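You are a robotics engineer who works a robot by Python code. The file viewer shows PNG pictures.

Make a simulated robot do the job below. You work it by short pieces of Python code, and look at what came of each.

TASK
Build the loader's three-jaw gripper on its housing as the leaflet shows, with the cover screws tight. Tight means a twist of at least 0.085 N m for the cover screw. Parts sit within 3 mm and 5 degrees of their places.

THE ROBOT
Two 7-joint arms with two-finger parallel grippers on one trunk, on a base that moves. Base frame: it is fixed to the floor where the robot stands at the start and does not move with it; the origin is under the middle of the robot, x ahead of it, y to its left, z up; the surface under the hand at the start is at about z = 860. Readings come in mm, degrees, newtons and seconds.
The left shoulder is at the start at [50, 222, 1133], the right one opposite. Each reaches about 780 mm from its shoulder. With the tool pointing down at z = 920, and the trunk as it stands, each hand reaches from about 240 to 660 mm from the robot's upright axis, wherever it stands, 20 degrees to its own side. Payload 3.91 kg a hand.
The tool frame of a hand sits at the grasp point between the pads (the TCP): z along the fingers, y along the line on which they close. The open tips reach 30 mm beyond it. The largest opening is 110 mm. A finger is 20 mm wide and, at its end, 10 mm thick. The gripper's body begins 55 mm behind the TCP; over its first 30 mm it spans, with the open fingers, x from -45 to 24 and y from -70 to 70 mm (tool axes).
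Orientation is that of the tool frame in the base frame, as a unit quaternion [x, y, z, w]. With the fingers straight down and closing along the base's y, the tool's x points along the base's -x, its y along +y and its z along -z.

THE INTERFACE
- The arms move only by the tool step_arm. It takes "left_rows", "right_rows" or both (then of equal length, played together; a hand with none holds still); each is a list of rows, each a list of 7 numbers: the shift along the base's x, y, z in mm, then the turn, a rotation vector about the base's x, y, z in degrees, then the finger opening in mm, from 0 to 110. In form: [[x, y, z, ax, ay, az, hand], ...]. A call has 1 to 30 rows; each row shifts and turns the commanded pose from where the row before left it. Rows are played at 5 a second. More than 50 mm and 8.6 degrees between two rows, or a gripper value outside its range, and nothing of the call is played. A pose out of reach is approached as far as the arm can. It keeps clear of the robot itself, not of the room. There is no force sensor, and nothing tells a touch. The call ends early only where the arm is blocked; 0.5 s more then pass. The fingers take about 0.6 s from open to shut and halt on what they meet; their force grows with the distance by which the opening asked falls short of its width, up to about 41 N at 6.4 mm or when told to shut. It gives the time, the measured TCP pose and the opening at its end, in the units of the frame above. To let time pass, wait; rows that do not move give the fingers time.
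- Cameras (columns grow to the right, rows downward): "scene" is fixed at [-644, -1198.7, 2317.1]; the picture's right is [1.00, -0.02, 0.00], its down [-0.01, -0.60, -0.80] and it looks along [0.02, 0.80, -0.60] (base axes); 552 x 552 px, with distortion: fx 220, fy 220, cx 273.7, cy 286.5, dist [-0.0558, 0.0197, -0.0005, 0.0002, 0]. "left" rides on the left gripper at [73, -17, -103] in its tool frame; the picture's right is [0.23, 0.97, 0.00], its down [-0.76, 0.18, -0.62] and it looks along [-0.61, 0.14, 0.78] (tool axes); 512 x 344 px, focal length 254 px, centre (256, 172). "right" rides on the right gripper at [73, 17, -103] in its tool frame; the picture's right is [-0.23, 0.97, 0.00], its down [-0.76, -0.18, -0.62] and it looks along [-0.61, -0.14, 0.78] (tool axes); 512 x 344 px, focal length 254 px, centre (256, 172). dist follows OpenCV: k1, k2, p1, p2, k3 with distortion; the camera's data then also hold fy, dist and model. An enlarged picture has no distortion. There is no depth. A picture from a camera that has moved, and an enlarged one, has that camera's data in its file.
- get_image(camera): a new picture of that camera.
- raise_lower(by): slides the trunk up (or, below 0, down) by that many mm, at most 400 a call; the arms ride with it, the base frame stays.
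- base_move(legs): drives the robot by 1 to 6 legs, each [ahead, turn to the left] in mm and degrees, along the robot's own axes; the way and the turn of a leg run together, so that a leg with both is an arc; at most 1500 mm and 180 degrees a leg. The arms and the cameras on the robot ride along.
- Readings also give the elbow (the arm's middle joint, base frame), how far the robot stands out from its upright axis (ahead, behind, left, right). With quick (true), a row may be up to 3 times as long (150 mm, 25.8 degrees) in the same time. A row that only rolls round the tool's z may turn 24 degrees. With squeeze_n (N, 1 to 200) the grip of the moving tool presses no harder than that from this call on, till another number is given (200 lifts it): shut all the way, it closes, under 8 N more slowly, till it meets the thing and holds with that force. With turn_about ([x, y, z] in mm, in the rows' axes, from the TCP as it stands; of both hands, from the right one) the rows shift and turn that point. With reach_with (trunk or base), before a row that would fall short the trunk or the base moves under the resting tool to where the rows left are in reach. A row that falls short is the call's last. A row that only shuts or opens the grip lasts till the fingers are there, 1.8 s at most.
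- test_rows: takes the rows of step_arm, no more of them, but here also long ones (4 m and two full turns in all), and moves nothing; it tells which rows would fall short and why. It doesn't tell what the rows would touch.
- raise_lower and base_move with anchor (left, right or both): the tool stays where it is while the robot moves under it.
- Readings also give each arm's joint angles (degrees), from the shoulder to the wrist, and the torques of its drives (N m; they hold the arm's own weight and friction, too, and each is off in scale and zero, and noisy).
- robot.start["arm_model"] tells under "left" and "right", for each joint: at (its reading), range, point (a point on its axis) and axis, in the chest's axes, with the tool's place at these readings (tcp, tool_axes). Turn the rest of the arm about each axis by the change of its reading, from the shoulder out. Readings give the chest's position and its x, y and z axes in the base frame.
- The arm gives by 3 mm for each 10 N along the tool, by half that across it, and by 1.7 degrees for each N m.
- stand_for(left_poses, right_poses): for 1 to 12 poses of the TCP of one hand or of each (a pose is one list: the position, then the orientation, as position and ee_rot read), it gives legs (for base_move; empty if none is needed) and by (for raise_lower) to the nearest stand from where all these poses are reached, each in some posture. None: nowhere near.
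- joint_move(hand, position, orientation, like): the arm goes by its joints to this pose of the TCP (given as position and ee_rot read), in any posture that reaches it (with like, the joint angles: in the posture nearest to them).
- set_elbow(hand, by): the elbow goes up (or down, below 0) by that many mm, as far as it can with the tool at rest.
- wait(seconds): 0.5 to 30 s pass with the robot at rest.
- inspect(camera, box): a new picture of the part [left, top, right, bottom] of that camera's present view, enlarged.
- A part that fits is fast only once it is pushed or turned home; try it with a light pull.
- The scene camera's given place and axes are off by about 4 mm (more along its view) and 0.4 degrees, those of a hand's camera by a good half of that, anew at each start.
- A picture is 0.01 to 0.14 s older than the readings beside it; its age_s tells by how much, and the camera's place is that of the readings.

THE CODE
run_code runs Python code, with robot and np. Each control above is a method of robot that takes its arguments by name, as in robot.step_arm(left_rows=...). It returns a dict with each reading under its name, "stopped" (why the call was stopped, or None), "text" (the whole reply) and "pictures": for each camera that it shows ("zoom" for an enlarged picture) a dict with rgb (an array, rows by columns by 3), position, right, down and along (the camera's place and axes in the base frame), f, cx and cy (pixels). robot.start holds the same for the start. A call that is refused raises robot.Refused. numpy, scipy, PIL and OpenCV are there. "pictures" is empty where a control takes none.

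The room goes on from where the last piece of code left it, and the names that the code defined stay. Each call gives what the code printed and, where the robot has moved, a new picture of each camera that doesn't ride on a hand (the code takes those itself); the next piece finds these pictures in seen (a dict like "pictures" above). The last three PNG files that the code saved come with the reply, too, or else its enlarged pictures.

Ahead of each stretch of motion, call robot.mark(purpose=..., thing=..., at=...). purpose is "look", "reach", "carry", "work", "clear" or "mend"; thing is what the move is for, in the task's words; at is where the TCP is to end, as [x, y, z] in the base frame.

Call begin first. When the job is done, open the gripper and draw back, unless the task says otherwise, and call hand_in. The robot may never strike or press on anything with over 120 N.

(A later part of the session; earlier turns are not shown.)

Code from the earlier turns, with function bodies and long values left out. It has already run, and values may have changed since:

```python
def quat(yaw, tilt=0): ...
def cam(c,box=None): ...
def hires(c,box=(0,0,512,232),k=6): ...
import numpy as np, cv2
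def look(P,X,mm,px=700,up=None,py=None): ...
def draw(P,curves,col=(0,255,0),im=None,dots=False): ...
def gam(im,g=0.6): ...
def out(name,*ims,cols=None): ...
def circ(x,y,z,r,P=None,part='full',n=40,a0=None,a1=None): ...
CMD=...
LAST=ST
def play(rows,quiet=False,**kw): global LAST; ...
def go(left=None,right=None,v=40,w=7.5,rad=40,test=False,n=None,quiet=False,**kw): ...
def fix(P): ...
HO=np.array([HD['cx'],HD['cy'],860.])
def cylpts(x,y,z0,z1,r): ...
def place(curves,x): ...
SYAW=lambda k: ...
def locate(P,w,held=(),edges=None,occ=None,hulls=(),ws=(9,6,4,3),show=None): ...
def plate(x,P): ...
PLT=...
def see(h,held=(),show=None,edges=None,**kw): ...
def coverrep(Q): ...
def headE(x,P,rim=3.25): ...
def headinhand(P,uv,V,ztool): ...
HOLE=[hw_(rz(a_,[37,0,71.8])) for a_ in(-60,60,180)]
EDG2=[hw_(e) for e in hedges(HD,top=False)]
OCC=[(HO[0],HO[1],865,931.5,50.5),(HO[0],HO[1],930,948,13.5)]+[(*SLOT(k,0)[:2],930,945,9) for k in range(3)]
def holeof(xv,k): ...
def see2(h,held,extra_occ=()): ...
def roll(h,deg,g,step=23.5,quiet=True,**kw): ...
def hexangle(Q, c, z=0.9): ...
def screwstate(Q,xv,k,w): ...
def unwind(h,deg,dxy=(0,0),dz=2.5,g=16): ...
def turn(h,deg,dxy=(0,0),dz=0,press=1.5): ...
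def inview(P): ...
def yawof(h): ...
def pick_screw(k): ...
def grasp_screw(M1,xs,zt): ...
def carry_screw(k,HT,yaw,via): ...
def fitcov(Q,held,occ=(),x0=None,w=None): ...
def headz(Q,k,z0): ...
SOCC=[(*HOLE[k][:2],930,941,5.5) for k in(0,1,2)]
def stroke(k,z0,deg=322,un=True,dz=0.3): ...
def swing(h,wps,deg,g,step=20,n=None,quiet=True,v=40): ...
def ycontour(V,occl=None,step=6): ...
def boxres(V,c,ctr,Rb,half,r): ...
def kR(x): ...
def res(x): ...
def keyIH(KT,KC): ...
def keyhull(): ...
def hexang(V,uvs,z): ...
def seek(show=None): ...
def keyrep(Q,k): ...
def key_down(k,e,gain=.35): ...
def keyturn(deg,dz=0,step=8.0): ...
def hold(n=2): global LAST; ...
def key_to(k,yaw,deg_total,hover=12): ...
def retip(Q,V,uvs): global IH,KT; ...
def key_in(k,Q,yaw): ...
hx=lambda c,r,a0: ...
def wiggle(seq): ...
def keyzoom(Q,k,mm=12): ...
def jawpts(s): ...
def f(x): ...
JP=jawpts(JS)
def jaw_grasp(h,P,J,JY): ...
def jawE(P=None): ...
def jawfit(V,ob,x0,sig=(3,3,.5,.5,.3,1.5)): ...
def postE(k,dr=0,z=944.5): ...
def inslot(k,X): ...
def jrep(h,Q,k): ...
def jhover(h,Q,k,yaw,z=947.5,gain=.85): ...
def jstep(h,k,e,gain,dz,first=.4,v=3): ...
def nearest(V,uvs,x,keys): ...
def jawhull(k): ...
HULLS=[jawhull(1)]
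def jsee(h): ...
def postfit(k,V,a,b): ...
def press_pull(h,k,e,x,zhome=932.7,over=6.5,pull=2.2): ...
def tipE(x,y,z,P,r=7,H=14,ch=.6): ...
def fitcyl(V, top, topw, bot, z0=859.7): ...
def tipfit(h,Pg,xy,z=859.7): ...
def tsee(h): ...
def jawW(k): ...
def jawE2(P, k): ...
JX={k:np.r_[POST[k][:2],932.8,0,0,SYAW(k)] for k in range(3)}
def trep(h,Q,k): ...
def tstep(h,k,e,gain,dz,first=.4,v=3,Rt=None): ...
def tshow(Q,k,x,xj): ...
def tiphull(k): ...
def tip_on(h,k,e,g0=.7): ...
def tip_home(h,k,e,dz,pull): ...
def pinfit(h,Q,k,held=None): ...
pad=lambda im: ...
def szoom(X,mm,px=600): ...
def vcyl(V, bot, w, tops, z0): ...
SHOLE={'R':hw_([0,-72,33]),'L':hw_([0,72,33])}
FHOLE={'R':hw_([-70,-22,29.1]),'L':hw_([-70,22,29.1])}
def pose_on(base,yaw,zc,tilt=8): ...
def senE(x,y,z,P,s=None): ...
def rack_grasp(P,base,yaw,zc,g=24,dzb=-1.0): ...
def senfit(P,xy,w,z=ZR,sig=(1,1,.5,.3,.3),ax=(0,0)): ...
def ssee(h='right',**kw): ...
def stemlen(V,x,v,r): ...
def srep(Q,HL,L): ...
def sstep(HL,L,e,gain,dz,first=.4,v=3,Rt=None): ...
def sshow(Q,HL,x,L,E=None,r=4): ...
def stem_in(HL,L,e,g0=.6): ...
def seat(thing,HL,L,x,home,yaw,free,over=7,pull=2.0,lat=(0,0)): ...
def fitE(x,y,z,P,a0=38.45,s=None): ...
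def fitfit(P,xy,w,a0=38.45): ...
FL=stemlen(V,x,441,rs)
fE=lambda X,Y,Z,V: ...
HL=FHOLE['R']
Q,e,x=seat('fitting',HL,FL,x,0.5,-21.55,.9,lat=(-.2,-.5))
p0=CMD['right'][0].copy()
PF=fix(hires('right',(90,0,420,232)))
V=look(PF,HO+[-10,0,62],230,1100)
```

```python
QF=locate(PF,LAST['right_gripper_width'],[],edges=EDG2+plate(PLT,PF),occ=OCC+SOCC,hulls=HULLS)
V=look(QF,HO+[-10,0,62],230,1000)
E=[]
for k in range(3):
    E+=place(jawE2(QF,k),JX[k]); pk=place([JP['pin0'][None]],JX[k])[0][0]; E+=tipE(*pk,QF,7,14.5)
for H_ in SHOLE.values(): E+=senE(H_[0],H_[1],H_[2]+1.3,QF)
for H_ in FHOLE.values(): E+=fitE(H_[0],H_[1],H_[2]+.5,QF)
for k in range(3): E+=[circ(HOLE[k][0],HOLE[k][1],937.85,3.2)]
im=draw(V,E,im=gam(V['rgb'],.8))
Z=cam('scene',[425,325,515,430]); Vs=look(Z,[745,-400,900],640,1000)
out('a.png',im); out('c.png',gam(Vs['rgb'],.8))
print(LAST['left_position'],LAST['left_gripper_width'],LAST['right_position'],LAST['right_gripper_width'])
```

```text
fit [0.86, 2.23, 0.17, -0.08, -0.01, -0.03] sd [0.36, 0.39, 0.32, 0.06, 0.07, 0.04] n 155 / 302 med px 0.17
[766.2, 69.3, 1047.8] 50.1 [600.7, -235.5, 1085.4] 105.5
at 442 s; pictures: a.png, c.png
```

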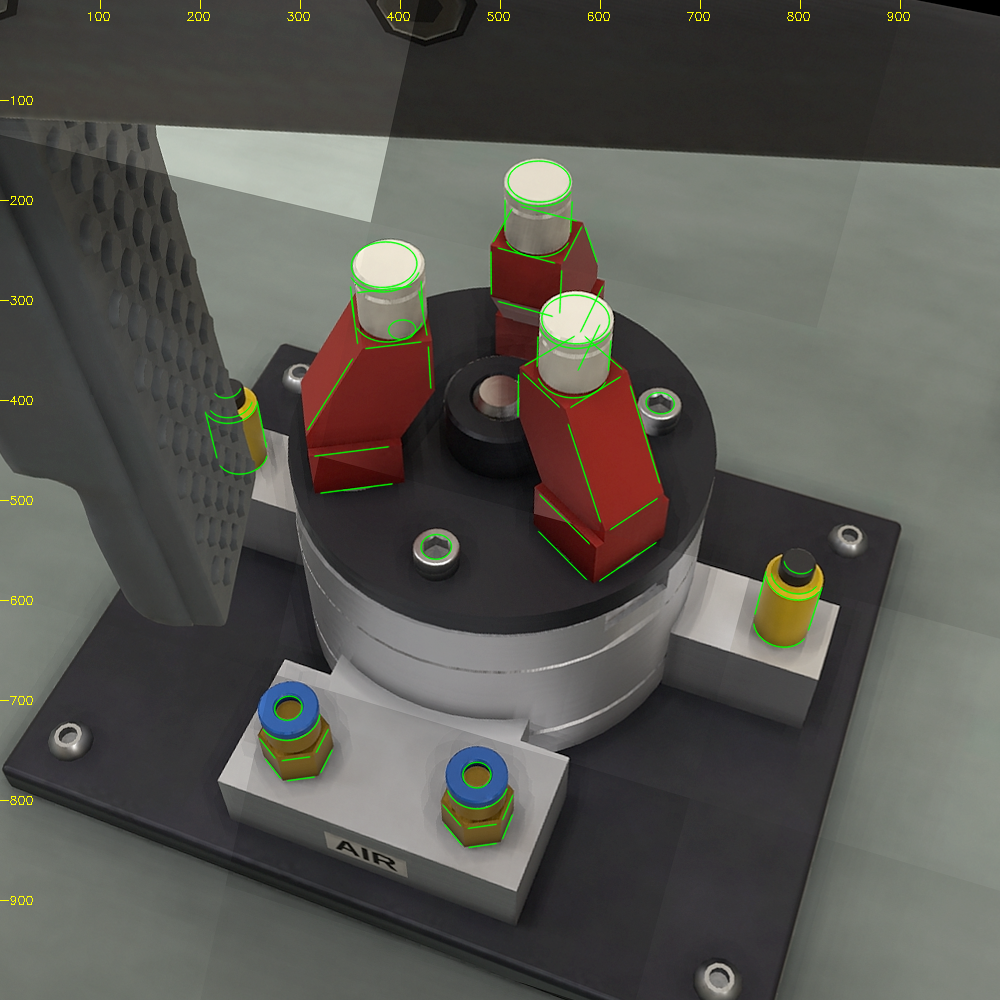

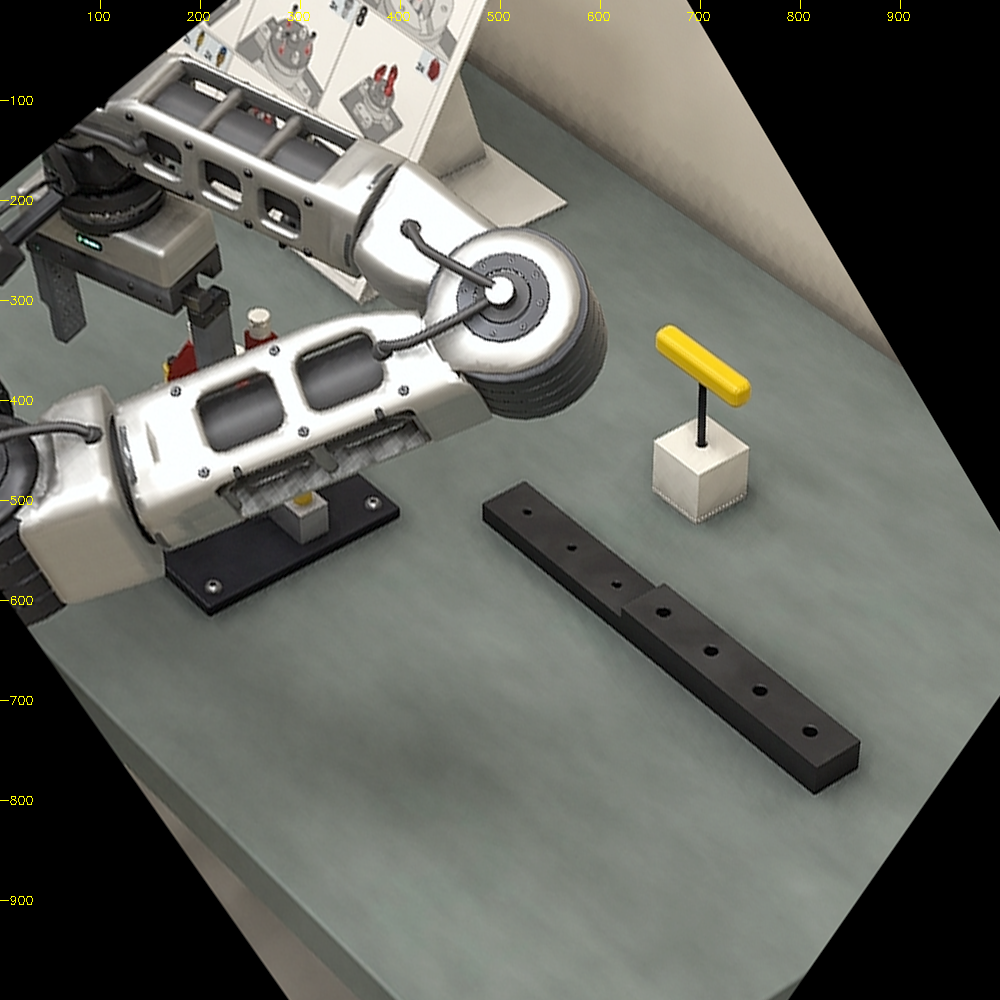

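Request:
hand_in()

```text
Handed in.
```

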